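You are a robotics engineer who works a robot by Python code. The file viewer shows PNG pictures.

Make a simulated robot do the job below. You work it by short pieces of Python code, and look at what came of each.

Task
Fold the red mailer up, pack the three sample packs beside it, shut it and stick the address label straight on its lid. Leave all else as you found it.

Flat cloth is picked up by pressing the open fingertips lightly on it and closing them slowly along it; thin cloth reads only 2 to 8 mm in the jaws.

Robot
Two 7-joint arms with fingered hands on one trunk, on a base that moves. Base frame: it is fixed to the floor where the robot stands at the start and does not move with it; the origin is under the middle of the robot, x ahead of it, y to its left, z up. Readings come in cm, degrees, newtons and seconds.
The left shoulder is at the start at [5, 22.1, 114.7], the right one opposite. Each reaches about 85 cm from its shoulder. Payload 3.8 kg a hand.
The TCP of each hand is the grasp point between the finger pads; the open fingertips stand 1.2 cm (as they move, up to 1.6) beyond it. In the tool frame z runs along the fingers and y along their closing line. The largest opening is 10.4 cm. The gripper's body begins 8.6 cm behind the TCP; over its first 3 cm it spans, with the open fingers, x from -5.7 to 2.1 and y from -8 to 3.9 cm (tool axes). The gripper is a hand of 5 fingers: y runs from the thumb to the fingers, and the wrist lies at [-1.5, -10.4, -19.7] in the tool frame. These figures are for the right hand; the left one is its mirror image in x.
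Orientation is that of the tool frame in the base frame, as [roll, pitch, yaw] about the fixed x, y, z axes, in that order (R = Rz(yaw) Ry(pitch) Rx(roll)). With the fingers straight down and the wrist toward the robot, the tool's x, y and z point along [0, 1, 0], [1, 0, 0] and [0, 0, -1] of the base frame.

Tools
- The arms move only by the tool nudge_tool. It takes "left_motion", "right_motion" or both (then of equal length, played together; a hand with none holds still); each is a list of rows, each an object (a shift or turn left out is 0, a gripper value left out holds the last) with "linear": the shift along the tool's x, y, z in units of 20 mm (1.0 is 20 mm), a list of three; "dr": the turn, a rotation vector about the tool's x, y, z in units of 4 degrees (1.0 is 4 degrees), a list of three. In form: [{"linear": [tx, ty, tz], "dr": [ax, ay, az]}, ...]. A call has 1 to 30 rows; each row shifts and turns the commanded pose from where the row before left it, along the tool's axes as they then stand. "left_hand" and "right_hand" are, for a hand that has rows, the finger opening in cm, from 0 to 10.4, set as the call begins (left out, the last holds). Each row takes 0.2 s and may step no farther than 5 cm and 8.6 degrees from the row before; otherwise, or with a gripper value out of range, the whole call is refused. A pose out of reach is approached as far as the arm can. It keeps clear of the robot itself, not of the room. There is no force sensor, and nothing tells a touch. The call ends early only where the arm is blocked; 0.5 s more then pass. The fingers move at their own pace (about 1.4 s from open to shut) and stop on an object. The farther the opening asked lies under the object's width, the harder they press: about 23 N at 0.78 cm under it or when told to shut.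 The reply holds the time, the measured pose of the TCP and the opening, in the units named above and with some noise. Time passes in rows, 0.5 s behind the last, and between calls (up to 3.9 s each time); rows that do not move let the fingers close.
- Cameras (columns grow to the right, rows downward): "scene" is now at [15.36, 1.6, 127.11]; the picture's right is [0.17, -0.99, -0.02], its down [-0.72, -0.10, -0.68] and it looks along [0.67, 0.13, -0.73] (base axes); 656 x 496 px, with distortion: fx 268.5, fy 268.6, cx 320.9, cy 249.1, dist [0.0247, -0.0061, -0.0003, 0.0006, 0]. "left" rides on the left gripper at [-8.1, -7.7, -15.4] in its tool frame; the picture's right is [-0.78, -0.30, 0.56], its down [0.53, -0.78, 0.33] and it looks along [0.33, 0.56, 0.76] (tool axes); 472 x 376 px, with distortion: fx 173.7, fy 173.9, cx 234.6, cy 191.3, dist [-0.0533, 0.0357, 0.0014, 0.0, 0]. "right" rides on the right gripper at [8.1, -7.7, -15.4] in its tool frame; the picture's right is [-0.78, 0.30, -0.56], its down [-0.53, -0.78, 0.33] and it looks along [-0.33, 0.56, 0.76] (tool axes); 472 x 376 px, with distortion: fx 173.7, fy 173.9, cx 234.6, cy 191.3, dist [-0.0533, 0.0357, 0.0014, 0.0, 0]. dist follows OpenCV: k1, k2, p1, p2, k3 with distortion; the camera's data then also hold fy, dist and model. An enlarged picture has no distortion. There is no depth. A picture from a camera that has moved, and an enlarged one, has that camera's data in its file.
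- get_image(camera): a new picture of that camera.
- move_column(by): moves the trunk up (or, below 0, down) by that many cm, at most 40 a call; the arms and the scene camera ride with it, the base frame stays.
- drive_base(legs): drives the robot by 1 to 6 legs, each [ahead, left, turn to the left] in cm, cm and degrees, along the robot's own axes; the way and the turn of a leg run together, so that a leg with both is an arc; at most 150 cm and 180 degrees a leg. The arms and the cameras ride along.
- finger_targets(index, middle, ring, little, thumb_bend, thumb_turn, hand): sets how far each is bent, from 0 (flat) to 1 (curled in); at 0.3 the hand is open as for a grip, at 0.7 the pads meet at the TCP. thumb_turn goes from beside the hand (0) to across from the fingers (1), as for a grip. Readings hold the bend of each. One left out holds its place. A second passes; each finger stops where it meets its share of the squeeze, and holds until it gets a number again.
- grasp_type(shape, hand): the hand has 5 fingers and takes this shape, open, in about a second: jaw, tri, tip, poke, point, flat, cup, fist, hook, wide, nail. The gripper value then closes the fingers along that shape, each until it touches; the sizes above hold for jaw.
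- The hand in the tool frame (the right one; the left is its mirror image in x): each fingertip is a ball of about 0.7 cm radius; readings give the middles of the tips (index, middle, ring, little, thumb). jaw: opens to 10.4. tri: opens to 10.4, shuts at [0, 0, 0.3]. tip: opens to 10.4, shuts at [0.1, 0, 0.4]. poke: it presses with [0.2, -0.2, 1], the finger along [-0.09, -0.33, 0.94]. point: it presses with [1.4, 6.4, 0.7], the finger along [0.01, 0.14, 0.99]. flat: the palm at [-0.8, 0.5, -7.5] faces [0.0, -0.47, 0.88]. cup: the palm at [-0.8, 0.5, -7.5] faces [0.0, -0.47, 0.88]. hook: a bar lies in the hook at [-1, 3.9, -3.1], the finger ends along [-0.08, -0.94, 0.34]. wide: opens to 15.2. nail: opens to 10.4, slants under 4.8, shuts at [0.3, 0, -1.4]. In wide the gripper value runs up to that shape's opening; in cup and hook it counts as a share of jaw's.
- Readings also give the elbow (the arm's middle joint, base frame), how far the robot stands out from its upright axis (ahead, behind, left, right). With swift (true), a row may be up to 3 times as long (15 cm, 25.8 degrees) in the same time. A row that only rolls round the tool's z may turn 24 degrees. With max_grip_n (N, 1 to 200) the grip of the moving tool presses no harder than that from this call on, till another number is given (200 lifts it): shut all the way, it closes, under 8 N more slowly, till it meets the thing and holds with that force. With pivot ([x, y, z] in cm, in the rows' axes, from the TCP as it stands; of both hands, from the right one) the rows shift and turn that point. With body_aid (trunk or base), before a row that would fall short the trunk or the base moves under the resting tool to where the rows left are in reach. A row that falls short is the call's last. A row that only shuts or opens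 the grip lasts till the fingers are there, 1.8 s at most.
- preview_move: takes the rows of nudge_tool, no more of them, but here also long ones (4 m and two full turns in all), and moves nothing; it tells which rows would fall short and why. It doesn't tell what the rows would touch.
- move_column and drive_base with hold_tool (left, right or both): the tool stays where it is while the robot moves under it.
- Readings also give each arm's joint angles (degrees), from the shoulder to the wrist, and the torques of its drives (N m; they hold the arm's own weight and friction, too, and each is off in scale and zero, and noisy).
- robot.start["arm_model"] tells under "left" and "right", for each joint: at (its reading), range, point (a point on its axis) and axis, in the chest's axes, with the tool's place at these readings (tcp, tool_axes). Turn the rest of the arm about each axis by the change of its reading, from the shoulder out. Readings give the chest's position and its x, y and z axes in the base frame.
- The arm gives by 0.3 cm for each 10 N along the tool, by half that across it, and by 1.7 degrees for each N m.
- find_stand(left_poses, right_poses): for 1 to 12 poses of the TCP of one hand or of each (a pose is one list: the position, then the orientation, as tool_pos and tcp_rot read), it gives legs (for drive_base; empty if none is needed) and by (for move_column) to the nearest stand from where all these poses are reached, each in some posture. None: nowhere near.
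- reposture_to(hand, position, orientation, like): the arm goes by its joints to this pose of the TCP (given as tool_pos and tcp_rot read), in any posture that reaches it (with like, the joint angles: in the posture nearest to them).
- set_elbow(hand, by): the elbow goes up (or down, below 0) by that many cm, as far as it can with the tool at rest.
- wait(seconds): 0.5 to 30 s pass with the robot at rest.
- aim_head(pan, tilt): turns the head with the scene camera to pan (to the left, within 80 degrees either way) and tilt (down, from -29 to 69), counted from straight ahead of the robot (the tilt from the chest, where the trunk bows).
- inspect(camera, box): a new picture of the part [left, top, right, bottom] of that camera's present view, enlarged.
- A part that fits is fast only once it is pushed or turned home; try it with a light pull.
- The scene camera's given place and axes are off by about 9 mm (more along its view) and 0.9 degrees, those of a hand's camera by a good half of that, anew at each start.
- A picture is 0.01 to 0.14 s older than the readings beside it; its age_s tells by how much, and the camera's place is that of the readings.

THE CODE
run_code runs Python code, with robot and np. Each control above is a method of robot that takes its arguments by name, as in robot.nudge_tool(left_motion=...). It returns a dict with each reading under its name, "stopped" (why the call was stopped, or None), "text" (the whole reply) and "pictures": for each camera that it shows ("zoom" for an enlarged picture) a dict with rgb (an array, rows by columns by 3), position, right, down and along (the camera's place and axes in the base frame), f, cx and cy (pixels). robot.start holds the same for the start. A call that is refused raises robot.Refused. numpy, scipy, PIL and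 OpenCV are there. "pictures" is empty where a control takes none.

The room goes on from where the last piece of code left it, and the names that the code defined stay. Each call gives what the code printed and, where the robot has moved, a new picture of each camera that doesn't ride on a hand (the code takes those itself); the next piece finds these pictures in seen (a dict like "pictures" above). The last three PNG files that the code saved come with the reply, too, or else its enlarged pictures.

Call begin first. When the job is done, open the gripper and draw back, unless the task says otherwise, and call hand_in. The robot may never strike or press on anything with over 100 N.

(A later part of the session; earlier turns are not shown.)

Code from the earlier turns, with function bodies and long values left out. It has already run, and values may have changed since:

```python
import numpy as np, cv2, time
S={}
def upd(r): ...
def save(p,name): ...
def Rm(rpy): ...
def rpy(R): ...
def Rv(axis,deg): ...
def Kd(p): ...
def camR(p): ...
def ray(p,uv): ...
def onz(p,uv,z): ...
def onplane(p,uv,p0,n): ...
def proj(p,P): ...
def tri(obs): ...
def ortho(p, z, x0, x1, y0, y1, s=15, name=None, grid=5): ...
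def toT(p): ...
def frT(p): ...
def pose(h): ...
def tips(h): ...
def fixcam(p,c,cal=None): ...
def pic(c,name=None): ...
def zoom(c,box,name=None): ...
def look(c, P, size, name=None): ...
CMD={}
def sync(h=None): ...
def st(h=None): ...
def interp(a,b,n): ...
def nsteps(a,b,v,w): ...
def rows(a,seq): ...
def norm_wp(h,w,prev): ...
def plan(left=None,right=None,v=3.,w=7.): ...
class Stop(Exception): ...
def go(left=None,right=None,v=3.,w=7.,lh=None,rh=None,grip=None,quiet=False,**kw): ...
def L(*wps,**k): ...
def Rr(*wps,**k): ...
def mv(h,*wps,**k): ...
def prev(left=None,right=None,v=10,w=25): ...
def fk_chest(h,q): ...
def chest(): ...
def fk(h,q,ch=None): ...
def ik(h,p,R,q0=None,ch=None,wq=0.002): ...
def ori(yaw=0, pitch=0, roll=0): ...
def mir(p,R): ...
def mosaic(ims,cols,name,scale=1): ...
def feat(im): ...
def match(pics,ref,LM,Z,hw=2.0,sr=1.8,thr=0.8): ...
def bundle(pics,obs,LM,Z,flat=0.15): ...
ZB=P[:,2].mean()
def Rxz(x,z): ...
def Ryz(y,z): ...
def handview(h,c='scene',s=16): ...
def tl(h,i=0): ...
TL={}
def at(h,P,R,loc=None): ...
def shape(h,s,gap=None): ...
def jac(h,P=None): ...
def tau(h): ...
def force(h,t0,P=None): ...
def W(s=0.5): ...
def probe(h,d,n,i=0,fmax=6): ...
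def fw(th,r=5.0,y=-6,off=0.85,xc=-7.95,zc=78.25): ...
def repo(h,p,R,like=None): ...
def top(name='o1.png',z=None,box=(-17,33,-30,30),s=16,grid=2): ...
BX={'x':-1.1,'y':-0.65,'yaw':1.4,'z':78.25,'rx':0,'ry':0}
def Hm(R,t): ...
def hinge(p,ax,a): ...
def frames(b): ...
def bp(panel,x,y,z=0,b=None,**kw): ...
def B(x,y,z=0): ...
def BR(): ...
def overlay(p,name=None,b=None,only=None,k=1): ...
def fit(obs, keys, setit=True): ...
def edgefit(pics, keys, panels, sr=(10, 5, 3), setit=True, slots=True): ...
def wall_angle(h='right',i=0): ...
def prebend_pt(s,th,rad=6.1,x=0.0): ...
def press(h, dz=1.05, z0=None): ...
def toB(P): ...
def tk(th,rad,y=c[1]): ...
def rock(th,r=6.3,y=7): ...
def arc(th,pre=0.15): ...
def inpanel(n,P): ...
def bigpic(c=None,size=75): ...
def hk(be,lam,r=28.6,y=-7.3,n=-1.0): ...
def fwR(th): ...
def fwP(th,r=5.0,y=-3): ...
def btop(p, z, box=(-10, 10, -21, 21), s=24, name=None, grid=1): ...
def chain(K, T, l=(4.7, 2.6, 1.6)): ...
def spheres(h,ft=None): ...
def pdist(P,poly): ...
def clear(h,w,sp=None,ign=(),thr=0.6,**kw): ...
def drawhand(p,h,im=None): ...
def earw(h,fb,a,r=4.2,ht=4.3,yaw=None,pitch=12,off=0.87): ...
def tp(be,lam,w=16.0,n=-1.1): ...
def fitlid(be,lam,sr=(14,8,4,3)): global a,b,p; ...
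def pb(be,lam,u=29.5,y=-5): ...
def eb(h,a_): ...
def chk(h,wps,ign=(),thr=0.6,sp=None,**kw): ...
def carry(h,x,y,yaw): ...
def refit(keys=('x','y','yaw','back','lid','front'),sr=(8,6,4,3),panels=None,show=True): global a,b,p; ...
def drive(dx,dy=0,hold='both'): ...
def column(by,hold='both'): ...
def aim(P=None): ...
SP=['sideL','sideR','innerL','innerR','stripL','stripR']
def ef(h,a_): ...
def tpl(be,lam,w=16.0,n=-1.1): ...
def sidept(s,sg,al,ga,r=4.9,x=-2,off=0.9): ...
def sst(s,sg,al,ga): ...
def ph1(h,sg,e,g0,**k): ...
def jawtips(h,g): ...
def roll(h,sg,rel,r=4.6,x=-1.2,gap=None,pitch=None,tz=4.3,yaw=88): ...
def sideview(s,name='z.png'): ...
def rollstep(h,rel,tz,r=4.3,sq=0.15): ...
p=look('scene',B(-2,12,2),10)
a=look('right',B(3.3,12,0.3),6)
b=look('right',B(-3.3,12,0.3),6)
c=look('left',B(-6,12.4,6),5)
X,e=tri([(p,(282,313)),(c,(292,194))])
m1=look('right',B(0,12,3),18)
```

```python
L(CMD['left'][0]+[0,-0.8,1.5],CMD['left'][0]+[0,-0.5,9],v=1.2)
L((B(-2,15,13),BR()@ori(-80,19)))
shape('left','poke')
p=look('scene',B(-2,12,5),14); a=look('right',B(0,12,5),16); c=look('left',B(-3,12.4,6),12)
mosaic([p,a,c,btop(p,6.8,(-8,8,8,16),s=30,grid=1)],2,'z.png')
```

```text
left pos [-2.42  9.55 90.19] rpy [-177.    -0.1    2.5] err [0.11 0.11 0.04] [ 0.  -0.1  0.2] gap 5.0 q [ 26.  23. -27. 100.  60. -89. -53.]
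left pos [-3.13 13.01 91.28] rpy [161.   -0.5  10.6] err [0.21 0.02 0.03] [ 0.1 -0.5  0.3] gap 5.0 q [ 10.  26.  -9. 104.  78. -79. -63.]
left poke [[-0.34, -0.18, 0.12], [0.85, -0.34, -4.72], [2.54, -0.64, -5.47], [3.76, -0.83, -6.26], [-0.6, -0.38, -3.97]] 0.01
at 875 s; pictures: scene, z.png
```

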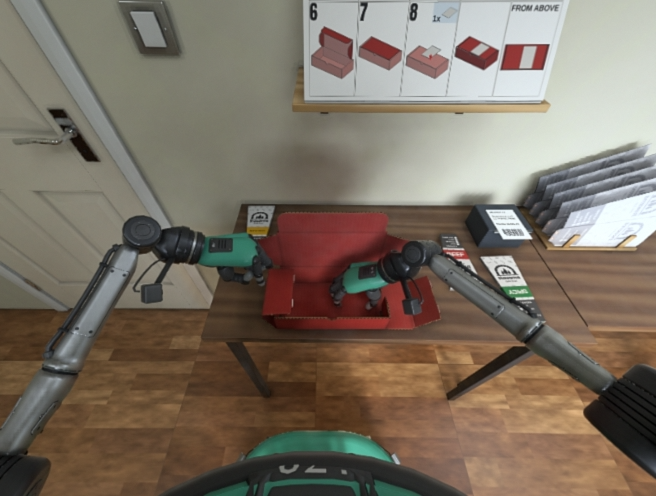

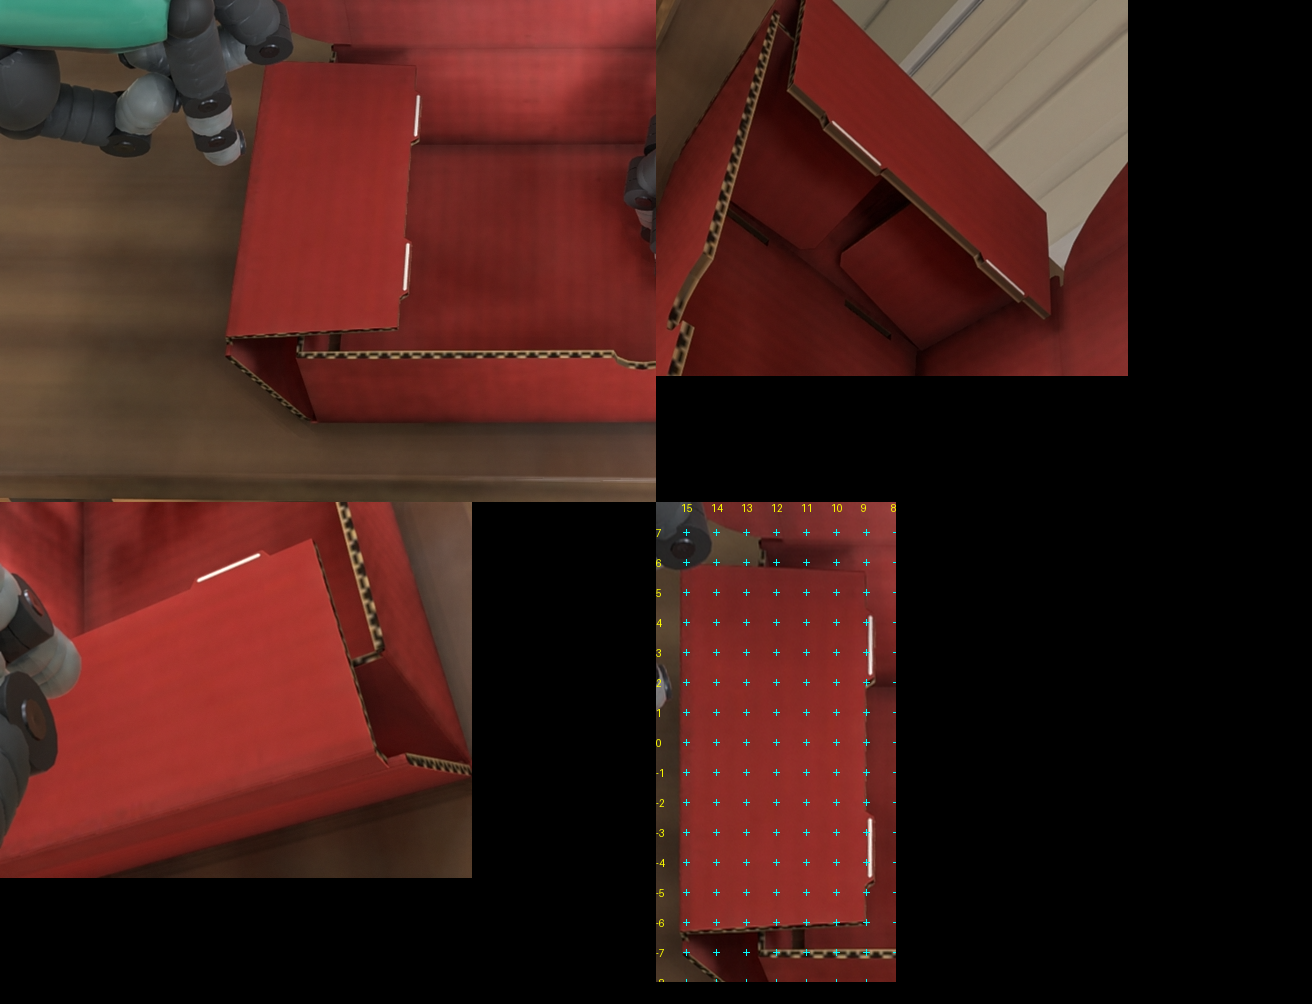

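```python
X,e=tri([(p,(228,337)),(c,(388,263))]); print('peak',toB(X),e)
X,e=tri([(p,(227,353)),(c,(408,257))]); print('outer top',toB(X),e)
X,e=tri([(p,(398,328)),(c,(314,39))]); print('tip',toB(X),e)
L((B(-2,20,13),BR()@ori(-80,35)))
shape('left','nail',4.7); TL['left']=tl('left',4)
def thp(h,yz,P,x=-1.5,yaw=86):
    s=1 if h=='left' else -1; loc=tl4[h]+np.array([0,-1.12,0.38])
    return at(h,B(x,s*yz[0],yz[1]),BR()@ori(-s*yaw,P),loc)
tl4={'left':tl('left',4)}
def peak(sg,al):
    a=np.radians(sg); b=np.radians(sg+al); c_=np.radians(sg+al+35)
    return np.array([12.85+6.3*np.cos(a)+0.75*np.cos(b)+0.17*np.sin(c_),6.3*np.sin(a)+0.75*np.sin(b)-0.17*np.cos(c_)])
print(peak(66,24),peak(90,24),peak(90,60),peak(90,90))
for sg,al,P in [(66,24,58),(80,24,58),(90,24,56),(90,60,45),(90,90,30)]:
    w=thp('left',peak(sg,al),P); print(clear('left',w,**sst(1,sg,al,92)),ik('left',*w))
```

```text
peak [-6.1  15.33  5.94] [0.18, 0.18]
outer top [-6.6  15.3   5.84] [0.1, 0.1]
tip [-5.89  9.07  6.4 ] [0.07, 0.07]
left pos [-3.24 17.93 91.47] rpy [144.6  -0.3  10.5] err [ 0.12 -0.06  0.22] [-0.3 -0.4  0.2] gap 0.01 q [  6.  25.   2.  93.  97. -83. -80.]
left nail [[-0.12, 3.0, -1.39], [0.85, -0.34, -4.72], [2.54, -0.64, -5.47], [3.6, -0.77, -6.24], [-0.08, -3.1, -1.4]] 4.79
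[15.55  6.6 ] [12.63  7.13] [12.19  6.84] [12.    6.44]
thumb3/innerL 0.3 thumb3/stripL 0.3 (array([  13.99,   11.53,    0.58,   66.51,  106.09,  -91.84, -101.06]), np.float64(0.0009064794396843846))
thumb3/innerL 0.3 thumb3/stripL 0.3 (array([ 13.36,  10.34,  -0.45,  68.67, 105.45, -89.96, -99.98]), np.float64(0.0008164416016574991))
thumb3/innerL 0.3 thumb3/stripL 0.3 (array([ 12.79,   9.95,  -2.02,  71.11, 103.64, -87.51, -98.53]), np.float64(0.0007169987089922847))
thumb3/stripL 0.3 thumb3/innerL 0.3 (array([ 11.92,  12.59,  -6.8 ,  78.69,  95.82, -81.34, -91.68]), np.float64(0.00042351272836373176))
thumb3/innerL 0.3 thumb3/stripL 0.3 thumb3/sideL 0.4 (array([ 12.99,  15.6 , -13.4 ,  85.99,  82.93, -76.51, -80.66]), np.float64(0.00026341006085731675))
at 880 s; pictures: scene
```

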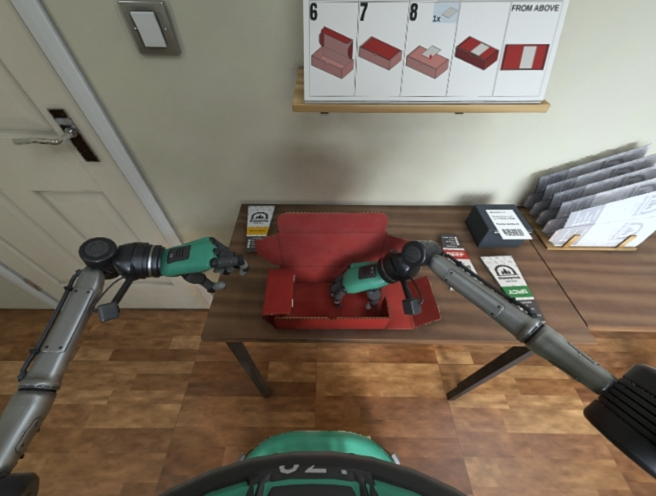

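```python
L(thp('left',(18,8.5),58),thp('left',(16.2,7.1),58),v=1.5); t0=tau('left'); ims=[]
for yz in [(15.6,6.65),(15.1,6.45),(14.3,6.7),(13.5,6.9),(12.7,7.0)]:
    L(thp('left',yz,58),v=0.4,quiet=True); print(yz,force('left',t0,tips('left')[4]),toB(tips('left')[4]))
    if yz[0] in (15.1,12.7): ims+=[look('scene',B(-2,13,6),14),look('left',B(-3,13.5,6),14)]
mosaic(ims,2,'z.png')
```

```text
left pos [-2.47 11.09 88.24] rpy [121.8  -0.1   4.5] err [ 0.06 -0.02 -0.15] [-0.2 -0.1  0.2] gap 4.79 q [  14.   13.    0.   67.  108.  -92. -101.]
(15.6, 6.65) [ 0.19 -0.46 -0.22] [-1.41 15.26  7.89]
(15.1, 6.45) [ 0.19 -1.5  -1.58] [-1.5  14.98  7.72]
(14.3, 6.7) [-0.84 -1.41 -1.55] [-1.56 14.2   7.9 ]
(13.5, 6.9) [ 0.41 -1.69 -1.31] [-1.63 13.34  8.24]
(12.7, 7.0) [-0.01 -2.05 -0.43] [-1.4  12.65  8.35]
at 886 s; pictures: scene, z.png
```

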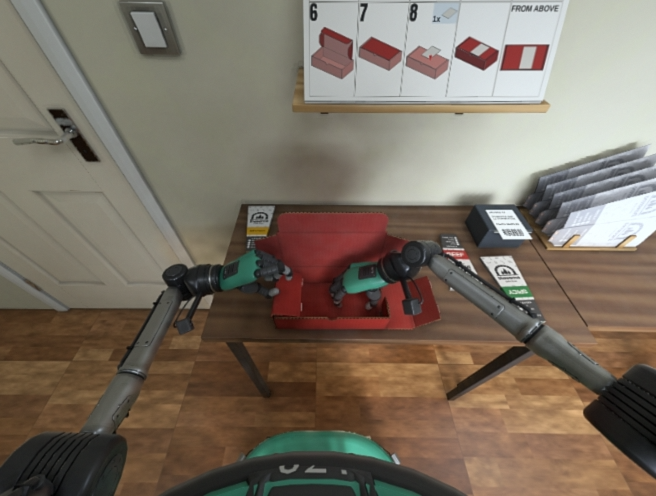

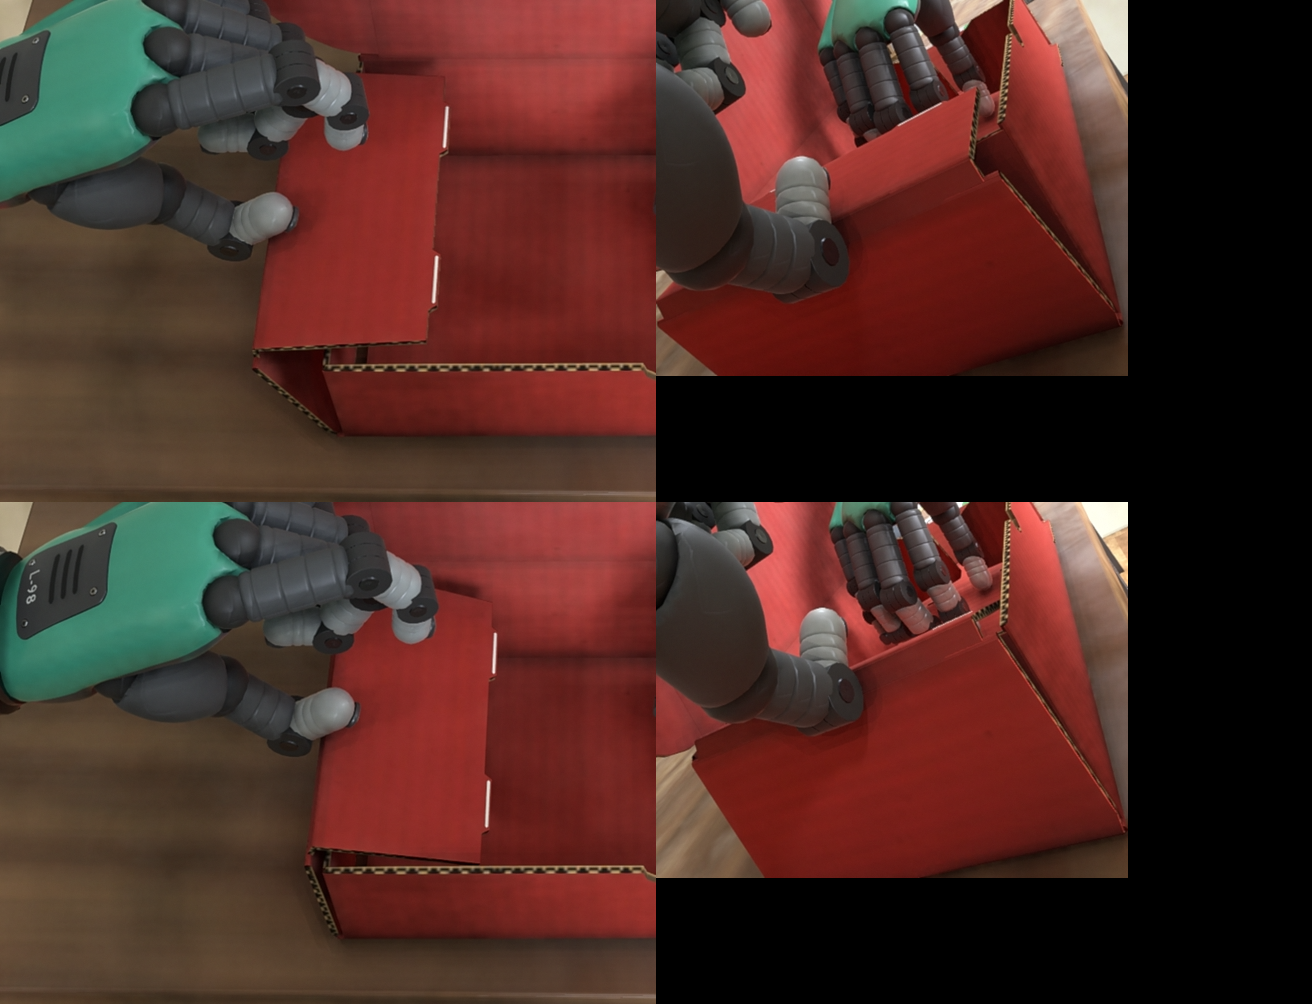

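```python
ims=[]
for yz,P in [((12.3,6.85),56),((12.05,6.55),53),((11.9,6.25),50),((11.75,5.95),47)]:
    L(thp('left',yz,P),v=0.3,w=2,quiet=True); F=force('left',t0,tips('left')[4]); print(yz,F,toB(tips('left')[4]),tl('left',4),pose('left')[0]-CMD['left'][0])
    if yz[0] in (12.05,11.75): ims+=[look('scene',B(-2,12,6),14),look('left',B(-4,12.5,6),10)]
    if np.linalg.norm(F)>35: break
mosaic(ims,2,'z.png')
```

```text
(12.3, 6.85) [ 0.   -2.56 -4.01] [-1.5  12.21  8.32] [-0.07 -3.13 -1.53] [-0.01  0.1   0.28]
(12.05, 6.55) [ 0.01 -3.96 -8.09] [-1.43 11.89  8.13] [-0.02 -2.91 -1.5 ] [-0.01  0.23  0.22]
(11.9, 6.25) [  0.97  -4.95 -13.11] [-1.31 11.88  8.13] [-0.06 -2.97 -1.35] [0.14 0.52 0.69]
(11.75, 5.95) [  2.11  -5.48 -15.84] [-1.41 11.76  7.9 ] [-0.08 -3.1  -1.37] [0.06 0.5  0.85]
at 889 s; pictures: scene, z.png
```

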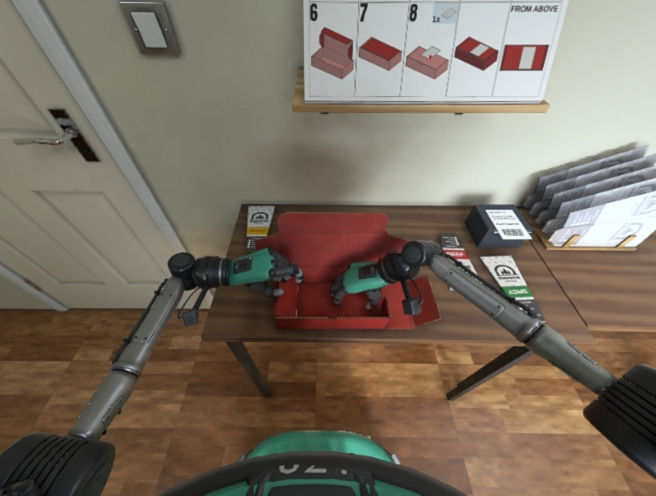

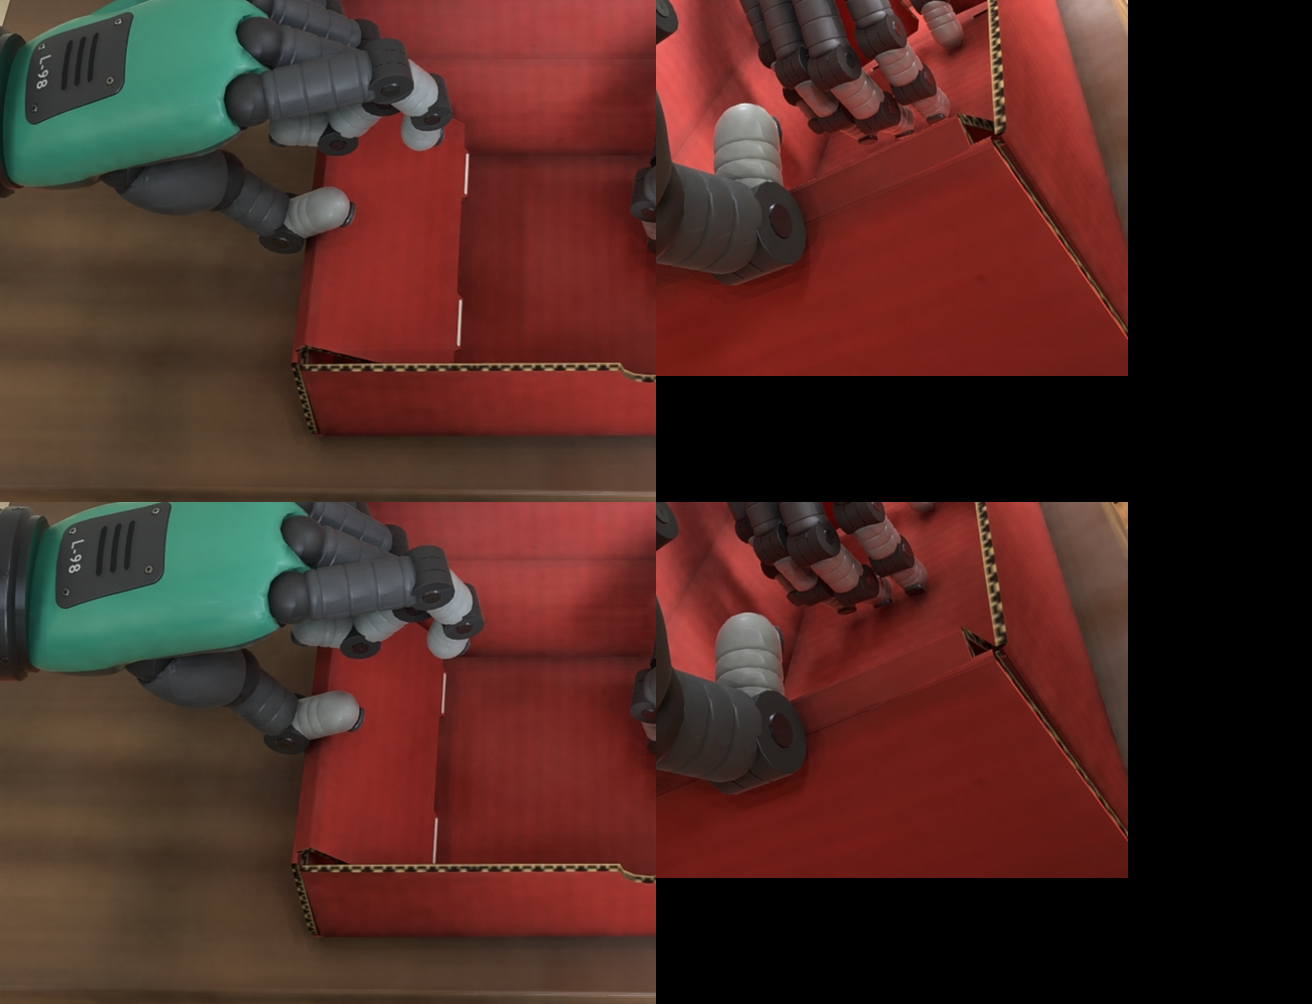

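```python
ims=[]
for i,(yz,P) in enumerate([((11.65,5.7),43),((11.6,5.45),38),((11.6,5.25),33),((11.6,5.05),28)]):
    L(thp('left',yz,P),v=0.3,w=2,quiet=True); F=force('left',t0,tips('left')[4]); print(yz,F,toB(tips('left')[4]),tl('left',4),pose('left')[0]-CMD['left'][0])
    if i%2: ims+=[look('scene',B(-2,12,6),14),look('left',B(-4,12.5,6),10),look('right',B(0,12,3),16)]
    if np.linalg.norm(F)>40: break
mosaic(ims,3,'z.png',0.75)
```

```text
(11.65, 5.7) [  1.64  -3.73 -18.31] [-1.34 11.5   7.79] [-0.09 -3.15 -1.4 ] [0.14 0.36 1.04]
(11.6, 5.45) [  3.32  -4.03 -21.82] [-1.35 11.2   7.68] [-0.09 -3.15 -1.4 ] [0.14 0.19 1.2 ]
(11.6, 5.25) [  6.32  -7.66 -24.97] [-1.16 11.37  7.55] [-0.03 -3.11 -1.53] [0.25 0.41 1.19]
(11.6, 5.05) [  4.4   -4.26 -26.06] [-1.33 11.08  7.47] [-0.02 -3.03 -1.51] [0.08 0.3  1.33]
at 893 s; pictures: scene, z.png
```

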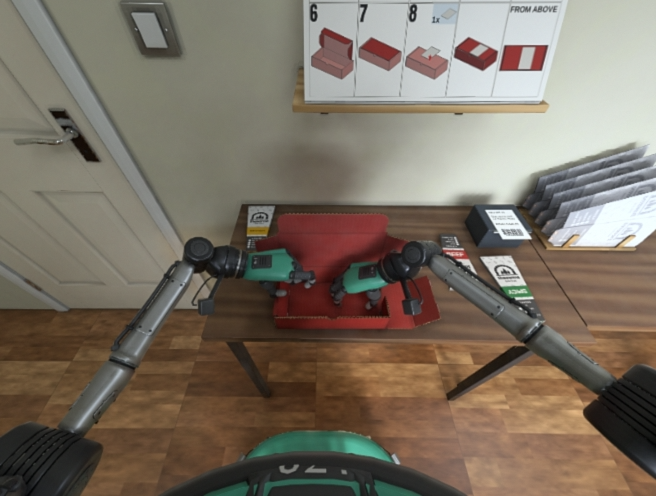

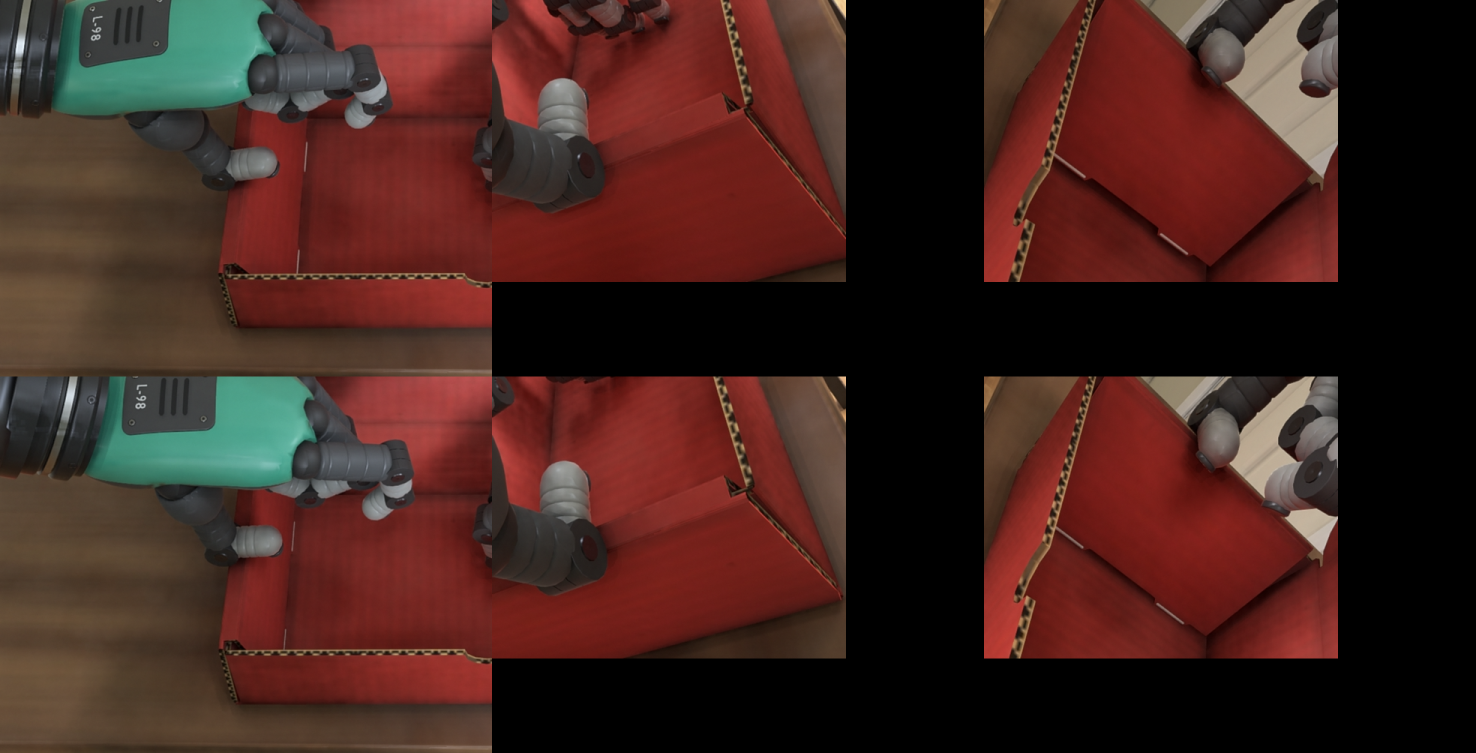

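```python
BX.update(sst(1,90,78,92))
PT={'right':np.array([[1.36,6.33,0.02],[-0.9,-0.73,-5.81],[-2.43,-1.0,-6.21],[-3.72,-0.95,-6.68],[1.79,3.05,-2.66]])}; PT['left']=PT['right']*[-1,1,1]
def hh(wl,wr,sl=None,sr=None):
    Cl,rl,Nl=sl or spheres('left'); Cr,rr,Nr=sr or spheres('right')
    A=wl[0]+Cl@wl[1].T; Bq=wr[0]+Cr@wr[1].T; D=np.linalg.norm(A[:,None]-Bq[None],axis=2)-rl[:,None]-rr[None]
    i,j=np.unravel_index(D.argmin(),D.shape); return Nl[i],Nr[j],round(D[i,j],1)
spR=spheres('right',PT['right'])
for P in (20,28):
  for x in (-3.5,-1.5):
    for y in (3,9.5,11.4):
        w=at('right',B(x,y,1.7),BR()@ori(88,P),PT['right'][0]); print(P,x,y,hh(pose('left'),w,sr=spR),clear('right',w,sp=spR,ign=[('','table')]))
```

```text
20 -3.5 3 ('index2', 'middle1', np.float64(6.1)) 
20 -3.5 9.5 ('index3', 'middle1', np.float64(0.9)) 
20 -3.5 11.4 ('index3', 'palm', np.float64(-0.1)) index3/innerL -0.7 index3/earFL 0.3 index2/innerL 0.3 index3/sideL 0.6
20 -1.5 3 ('index2', 'index1', np.float64(5.9)) 
20 -1.5 9.5 ('index3', 'middle1', np.float64(1.1)) 
20 -1.5 11.4 ('index3', 'palm', np.float64(0.1)) index3/innerL -0.7 index3/earFL 0.3 index2/innerL 0.3 index3/sideL 0.6
28 -3.5 3 ('index3', 'index1', np.float64(7.0)) palm/earFR -0.4 palm/earBR -0.0 wrist/earFR 0.3 thumb2/base 0.5 thumb3/base 0.5
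28 -3.5 9.5 ('index3', 'middle1', np.float64(2.1)) wrist6/earFR 0.2 wrist/earFR 0.3 thumb2/base 0.5 thumb3/base 0.5
28 -3.5 11.4 ('index3', 'middle1', np.float64(1.0)) index3/innerL -0.7 wrist6/earFR -0.1 index3/earFL 0.3 index2/innerL 0.5 thumb2/base 0.5 thumb3/base 0.5 index3/sideL 0.6
28 -1.5 3 ('index3', 'index1', np.float64(6.6)) palm/earBR -0.7 palm/earFR 0.2 thumb2/base 0.5 thumb3/base 0.5
28 -1.5 9.5 ('index3', 'middle1', np.float64(2.2)) wrist/earBR 0.4 thumb2/base 0.5 thumb3/base 0.5
28 -1.5 11.4 ('index3', 'index1', np.float64(1.2)) index3/innerL -0.7 wrist6/earBR 0.2 index3/earFL 0.3 index2/innerL 0.5 thumb2/base 0.5 thumb3/base 0.5 index3/sideL 0.6
at 893 s; pictures: none, as the robot has not moved
```

```python
upd(robot.finger_targets(index=1.0,hand='left')); print(S['left_fingertips'],force('left',t0,tips('left')[4]))
Rr(CMD['right'][0]+[0,0,2.3],v=1,quiet=True); Rr(CMD['right'][0]+[0,-1,7.5],v=2)
print(hh(pose('left'),pose('right')),hh(pose('left'),pose('right'),sr=spR), clear('right',pose('right'),sp=spR))
shape('right','point')
def ft(y,z=1.7,P=23): return at('right',B(-2.3,y,z),BR()@ori(88,P))
wps=[ft(-1,8,10),ft(2.5,2.5,16),ft(8,1.7),ft(10,1.7),ft(11.5,1.7)]
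chk('right',wps,ign=[('','table')],thr=0.4)
for w in wps: print(hh(pose('left'),w))
prev(right=wps)
look('scene',B(-2,6,5),30,'z.png');
```

```text
[[-0.57, 0.19, -2.68], [0.89, -0.4, -4.7], [2.54, -0.64, -5.47], [3.6, -0.77, -6.24], [-0.22, -2.56, -1.62]] [  3.16 -15.19 -24.14]
right pos [-2.18 -9.13 88.17] rpy [179.8   0.3 172. ] err [ 0.12 -0.23  0.08] [ 0.2 -0.3 -0.1] gap 6.02 q [ 31.  40. -42. 100.  75. -69. -48.]
('middle1', 'middle1', np.float64(7.8)) ('middle1', 'index3', np.float64(6.1)) 
right point [[1.36, 6.35, -0.02], [-1.03, -0.72, -5.68], [-2.57, -0.97, -6.19], [-3.71, -1.0, -6.65], [1.83, 3.16, -2.61]] 0.0
  step 13 of 14 [-1.14  5.62 -0.8 ] index3/innerL -0.6 index3/earFL 0.2 index2/innerL 0.3
('middle1', 'index3', np.float64(7.3))
('middle1', 'index1', np.float64(7.6))
('middle1', 'middle1', np.float64(4.2))
('middle1', 'middle1', np.float64(2.8))
('middle1', 'palm', np.float64(2.1))
every row is in reach
right fingertips at the last pose, as now bent (base frame): [[42.2, 31.2, 80.1], [47.4, 23.9, 82.6], [49.0, 23.9, 82.9], [50.2, 24.1, 83.4], [43.2, 27.3, 81.3]]
at 900 s; pictures: scene, z.png
```

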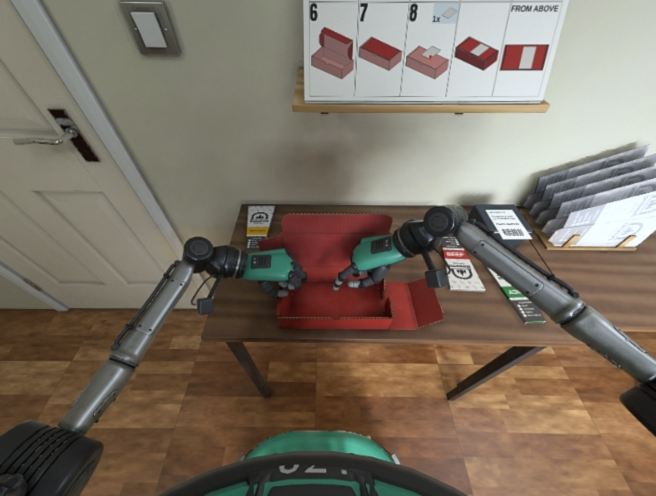

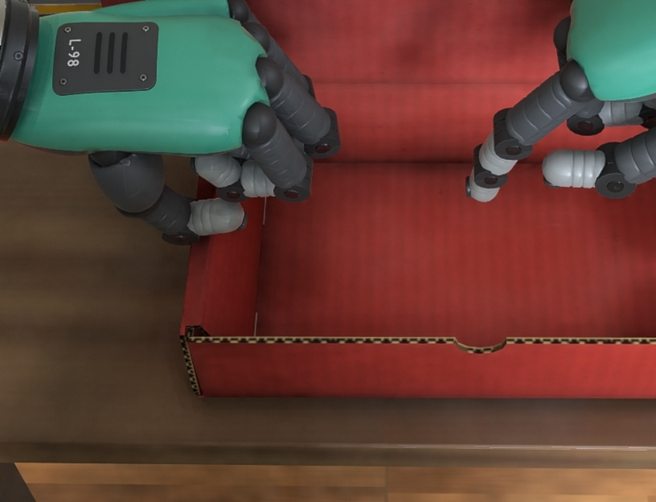

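```python
import inspect as _i
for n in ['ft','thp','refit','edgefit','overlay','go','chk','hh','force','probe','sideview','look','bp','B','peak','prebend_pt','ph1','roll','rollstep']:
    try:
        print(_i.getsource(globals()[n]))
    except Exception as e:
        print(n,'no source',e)
print(BX)
st()
```

```text
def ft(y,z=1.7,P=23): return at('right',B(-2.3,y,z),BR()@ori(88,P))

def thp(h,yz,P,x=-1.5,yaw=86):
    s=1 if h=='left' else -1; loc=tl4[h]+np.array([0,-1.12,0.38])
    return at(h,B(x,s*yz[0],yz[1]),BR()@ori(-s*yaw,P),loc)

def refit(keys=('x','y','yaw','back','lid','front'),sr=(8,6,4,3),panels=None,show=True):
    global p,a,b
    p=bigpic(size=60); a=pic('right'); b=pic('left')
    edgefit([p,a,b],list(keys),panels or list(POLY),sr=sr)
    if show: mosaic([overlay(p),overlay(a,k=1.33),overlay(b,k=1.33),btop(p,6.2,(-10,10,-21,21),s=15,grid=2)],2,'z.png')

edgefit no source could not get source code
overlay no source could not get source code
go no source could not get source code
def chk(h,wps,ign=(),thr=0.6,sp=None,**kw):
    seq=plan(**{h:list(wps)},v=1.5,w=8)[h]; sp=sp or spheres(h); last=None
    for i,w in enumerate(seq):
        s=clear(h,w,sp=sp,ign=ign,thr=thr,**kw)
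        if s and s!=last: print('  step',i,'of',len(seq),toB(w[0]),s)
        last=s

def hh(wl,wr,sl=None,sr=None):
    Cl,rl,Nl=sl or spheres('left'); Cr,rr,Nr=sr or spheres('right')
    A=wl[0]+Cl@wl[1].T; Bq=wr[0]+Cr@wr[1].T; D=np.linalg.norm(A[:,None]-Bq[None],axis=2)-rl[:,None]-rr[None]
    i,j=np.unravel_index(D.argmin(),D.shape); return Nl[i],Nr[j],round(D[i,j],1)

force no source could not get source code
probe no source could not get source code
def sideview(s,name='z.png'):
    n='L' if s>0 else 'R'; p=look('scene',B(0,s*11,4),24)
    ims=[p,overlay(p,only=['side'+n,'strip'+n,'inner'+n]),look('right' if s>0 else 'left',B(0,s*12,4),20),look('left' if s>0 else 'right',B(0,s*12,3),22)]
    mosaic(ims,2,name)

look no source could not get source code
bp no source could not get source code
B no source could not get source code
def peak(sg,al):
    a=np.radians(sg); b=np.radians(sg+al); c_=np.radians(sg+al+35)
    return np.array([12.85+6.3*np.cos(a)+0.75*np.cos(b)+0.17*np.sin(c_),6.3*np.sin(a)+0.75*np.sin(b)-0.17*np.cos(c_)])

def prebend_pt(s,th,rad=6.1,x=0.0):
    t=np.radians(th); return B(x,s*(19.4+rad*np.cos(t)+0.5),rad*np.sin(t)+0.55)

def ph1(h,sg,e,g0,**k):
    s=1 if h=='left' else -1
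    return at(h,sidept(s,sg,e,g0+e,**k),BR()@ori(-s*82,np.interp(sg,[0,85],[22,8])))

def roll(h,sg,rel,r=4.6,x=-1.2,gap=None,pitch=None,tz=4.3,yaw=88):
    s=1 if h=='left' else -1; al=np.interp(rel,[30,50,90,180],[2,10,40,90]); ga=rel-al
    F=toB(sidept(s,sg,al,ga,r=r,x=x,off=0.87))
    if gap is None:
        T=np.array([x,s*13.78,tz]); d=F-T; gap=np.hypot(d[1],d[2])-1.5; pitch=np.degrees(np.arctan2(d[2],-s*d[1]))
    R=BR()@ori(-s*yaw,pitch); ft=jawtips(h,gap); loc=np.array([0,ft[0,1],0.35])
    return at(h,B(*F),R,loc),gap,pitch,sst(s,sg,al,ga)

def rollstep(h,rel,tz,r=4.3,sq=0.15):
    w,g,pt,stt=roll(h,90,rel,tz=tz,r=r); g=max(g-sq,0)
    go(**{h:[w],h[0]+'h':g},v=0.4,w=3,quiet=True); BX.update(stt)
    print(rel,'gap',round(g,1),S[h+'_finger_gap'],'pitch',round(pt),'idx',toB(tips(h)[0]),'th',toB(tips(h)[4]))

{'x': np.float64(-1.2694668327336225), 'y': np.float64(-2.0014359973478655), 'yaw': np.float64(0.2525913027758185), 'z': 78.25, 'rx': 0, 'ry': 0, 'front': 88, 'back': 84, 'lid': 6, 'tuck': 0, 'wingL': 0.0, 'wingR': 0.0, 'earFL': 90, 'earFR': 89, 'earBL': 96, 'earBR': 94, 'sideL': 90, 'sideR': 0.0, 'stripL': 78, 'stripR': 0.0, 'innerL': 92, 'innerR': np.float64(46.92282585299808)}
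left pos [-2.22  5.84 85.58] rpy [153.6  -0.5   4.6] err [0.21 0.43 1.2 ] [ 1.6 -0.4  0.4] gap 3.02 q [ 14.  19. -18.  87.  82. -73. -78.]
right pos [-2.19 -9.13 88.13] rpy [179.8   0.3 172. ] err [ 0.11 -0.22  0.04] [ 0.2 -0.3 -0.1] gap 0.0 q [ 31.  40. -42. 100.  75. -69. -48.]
at 900 s; pictures: none, as the robot has not moved
```

```python
SPsave=SP; print(SP)
p=bigpic(size=60); a=pic('right'); b=pic('left')
mosaic([overlay(p),overlay(a,k=1.33),overlay(b,k=1.33),btop(p,6.2,(-10,10,-21,21),s=15,grid=2)],2,'z.png')
sideview(1,'y.png')
print(tips('left'),[toB(t) for t in tips('left')])
```

```text
['sideL', 'sideR', 'innerL', 'innerR', 'stripL', 'stripR']
[[-3.17  8.81 90.57]
 [-1.57  8.34 89.62]
 [ 0.03  9.03 90.22]
 [ 1.09  9.57 90.63]
 [-2.76  8.76 86.  ]] [array([-1.85, 10.82, 12.32]), array([-0.25, 10.35, 11.37]), array([ 1.35, 11.03, 11.97]), array([ 2.41, 11.56, 12.38]), array([-1.44, 10.76,  7.75])]
at 900 s; pictures: z.png, y.png
```

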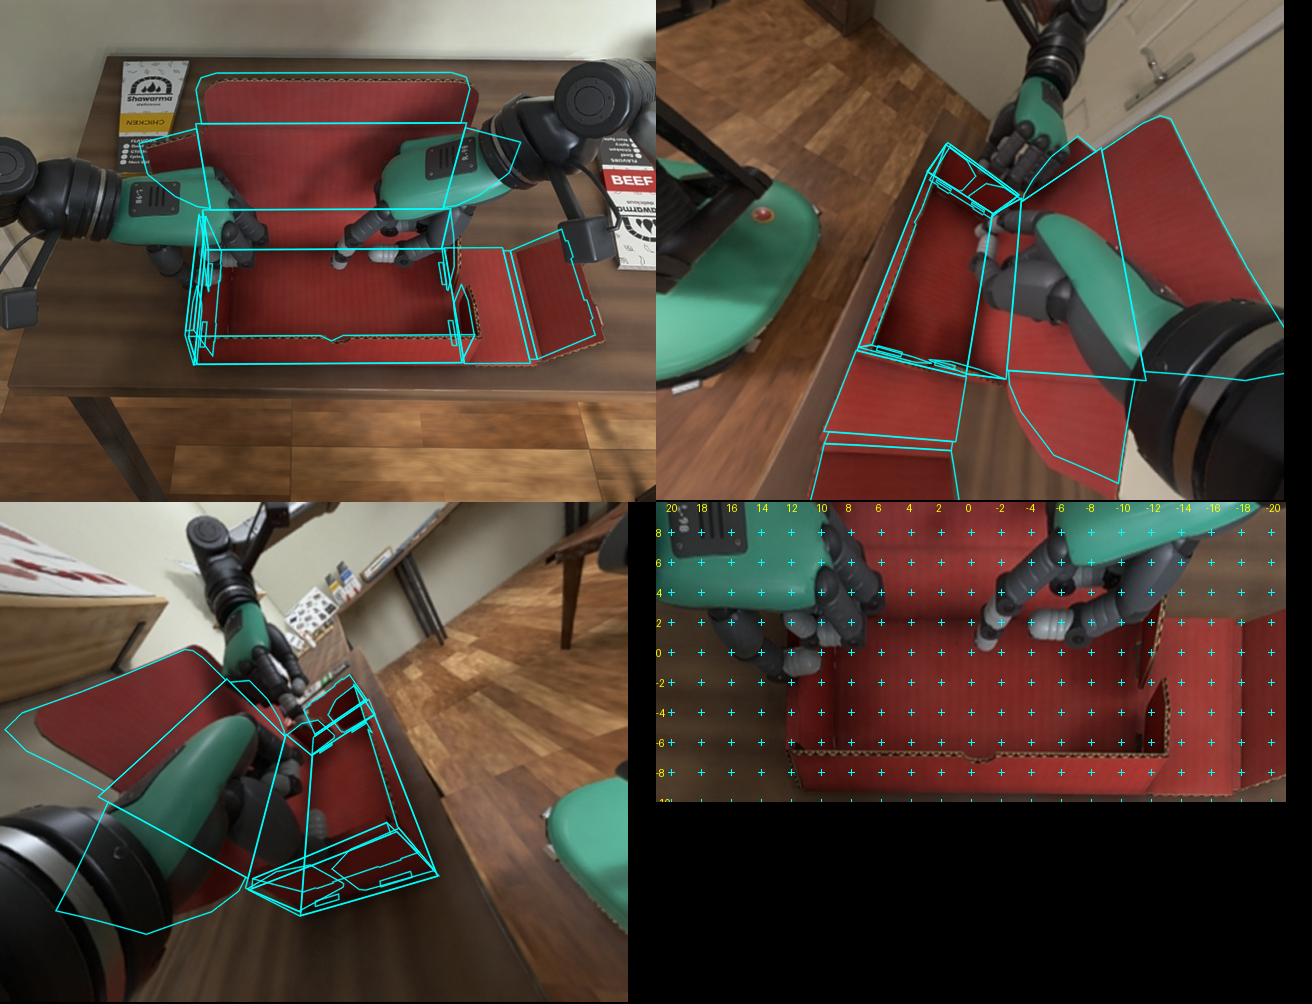

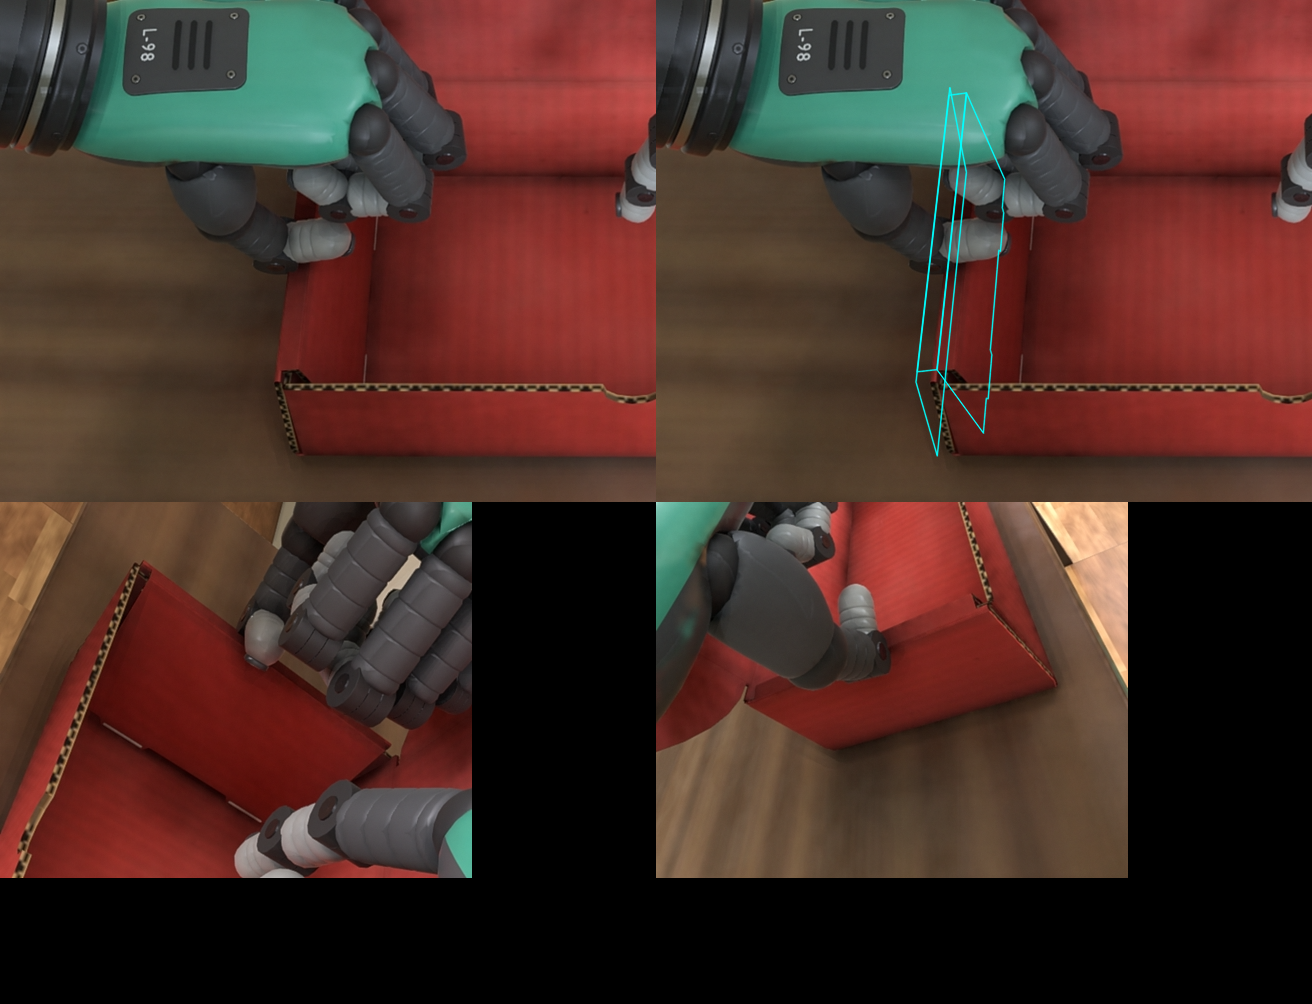

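```python
BX['y']-=0.6
refit(('x','y','yaw'),sr=(5,4,3),panels=['sideR','stripR','innerR','front'])
print(BX)
wps=[ft(-1,8,10),ft(2.5,2.5,16),ft(8,1.7),ft(10,1.7),ft(11.5,1.7)]
prev(right=wps)
for w in wps: print(hh(pose('left'),w))
chk('right',wps)
```

```text
{'x': -1.46, 'y': -2.58, 'yaw': 0.19} n 164 med px 0.4
{'x': np.float64(-1.464687541533242), 'y': np.float64(-2.5786695461625335), 'yaw': np.float64(0.19240804137272755), 'z': 78.25, 'rx': 0, 'ry': 0, 'front': 88, 'back': 84, 'lid': 6, 'tuck': 0, 'wingL': 0.0, 'wingR': 0.0, 'earFL': 90, 'earFR': 89, 'earBL': 96, 'earBR': 94, 'sideL': 90, 'sideR': 0.0, 'stripL': 78, 'stripR': 0.0, 'innerL': 92, 'innerR': np.float64(46.92282585299808)}
every row is in reach
right fingertips at the last pose, as now bent (base frame): [[42.3, 30.6, 80.1], [47.4, 23.3, 82.6], [49.0, 23.3, 82.9], [50.2, 23.5, 83.4], [43.2, 26.7, 81.3]]
('middle1', 'index3', np.float64(7.8))
('middle1', 'index1', np.float64(8.1))
('middle1', 'middle1', np.float64(4.7))
('middle1', 'middle1', np.float64(3.2))
('middle1', 'middle1', np.float64(2.4))
  step 13 of 15 [-1.14  4.12 -0.8 ] index3/innerL 0.4
  step 14 of 15 [-1.14  5.62 -0.8 ] index3/innerL -0.6 index3/earFL 0.2 index2/innerL 0.3 index3/sideL 0.5
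at 900 s; pictures: scene, z.png
```

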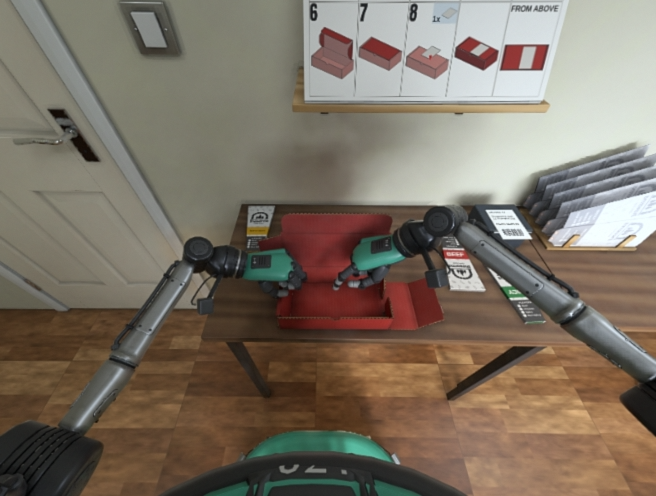

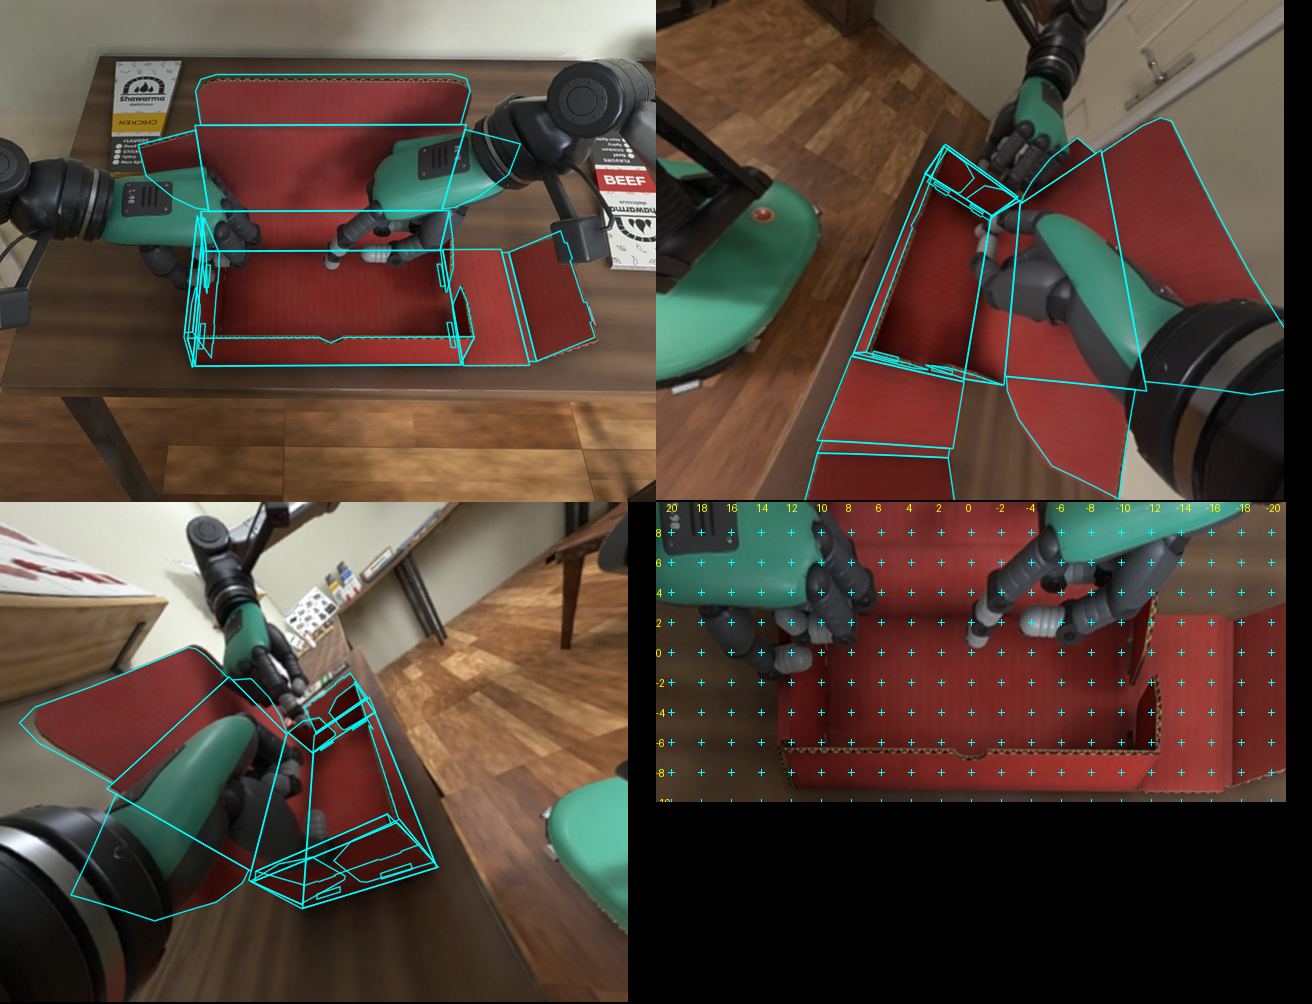

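```python
go(right=wps[:3],v=1.5,w=6,quiet=True)
t0=tau('right'); tl0=tau('left')
go(right=[ft(9.6,1.7)],v=0.5,quiet=True)
print(toB(tips('right')[0]),force('right',t0,tips('right')[0]))
sideview(1,'y.png')
```

```text
[-2.32  9.65  1.78] [ 0.57  1.41 -0.44]
at 904 s; pictures: scene, y.png
```

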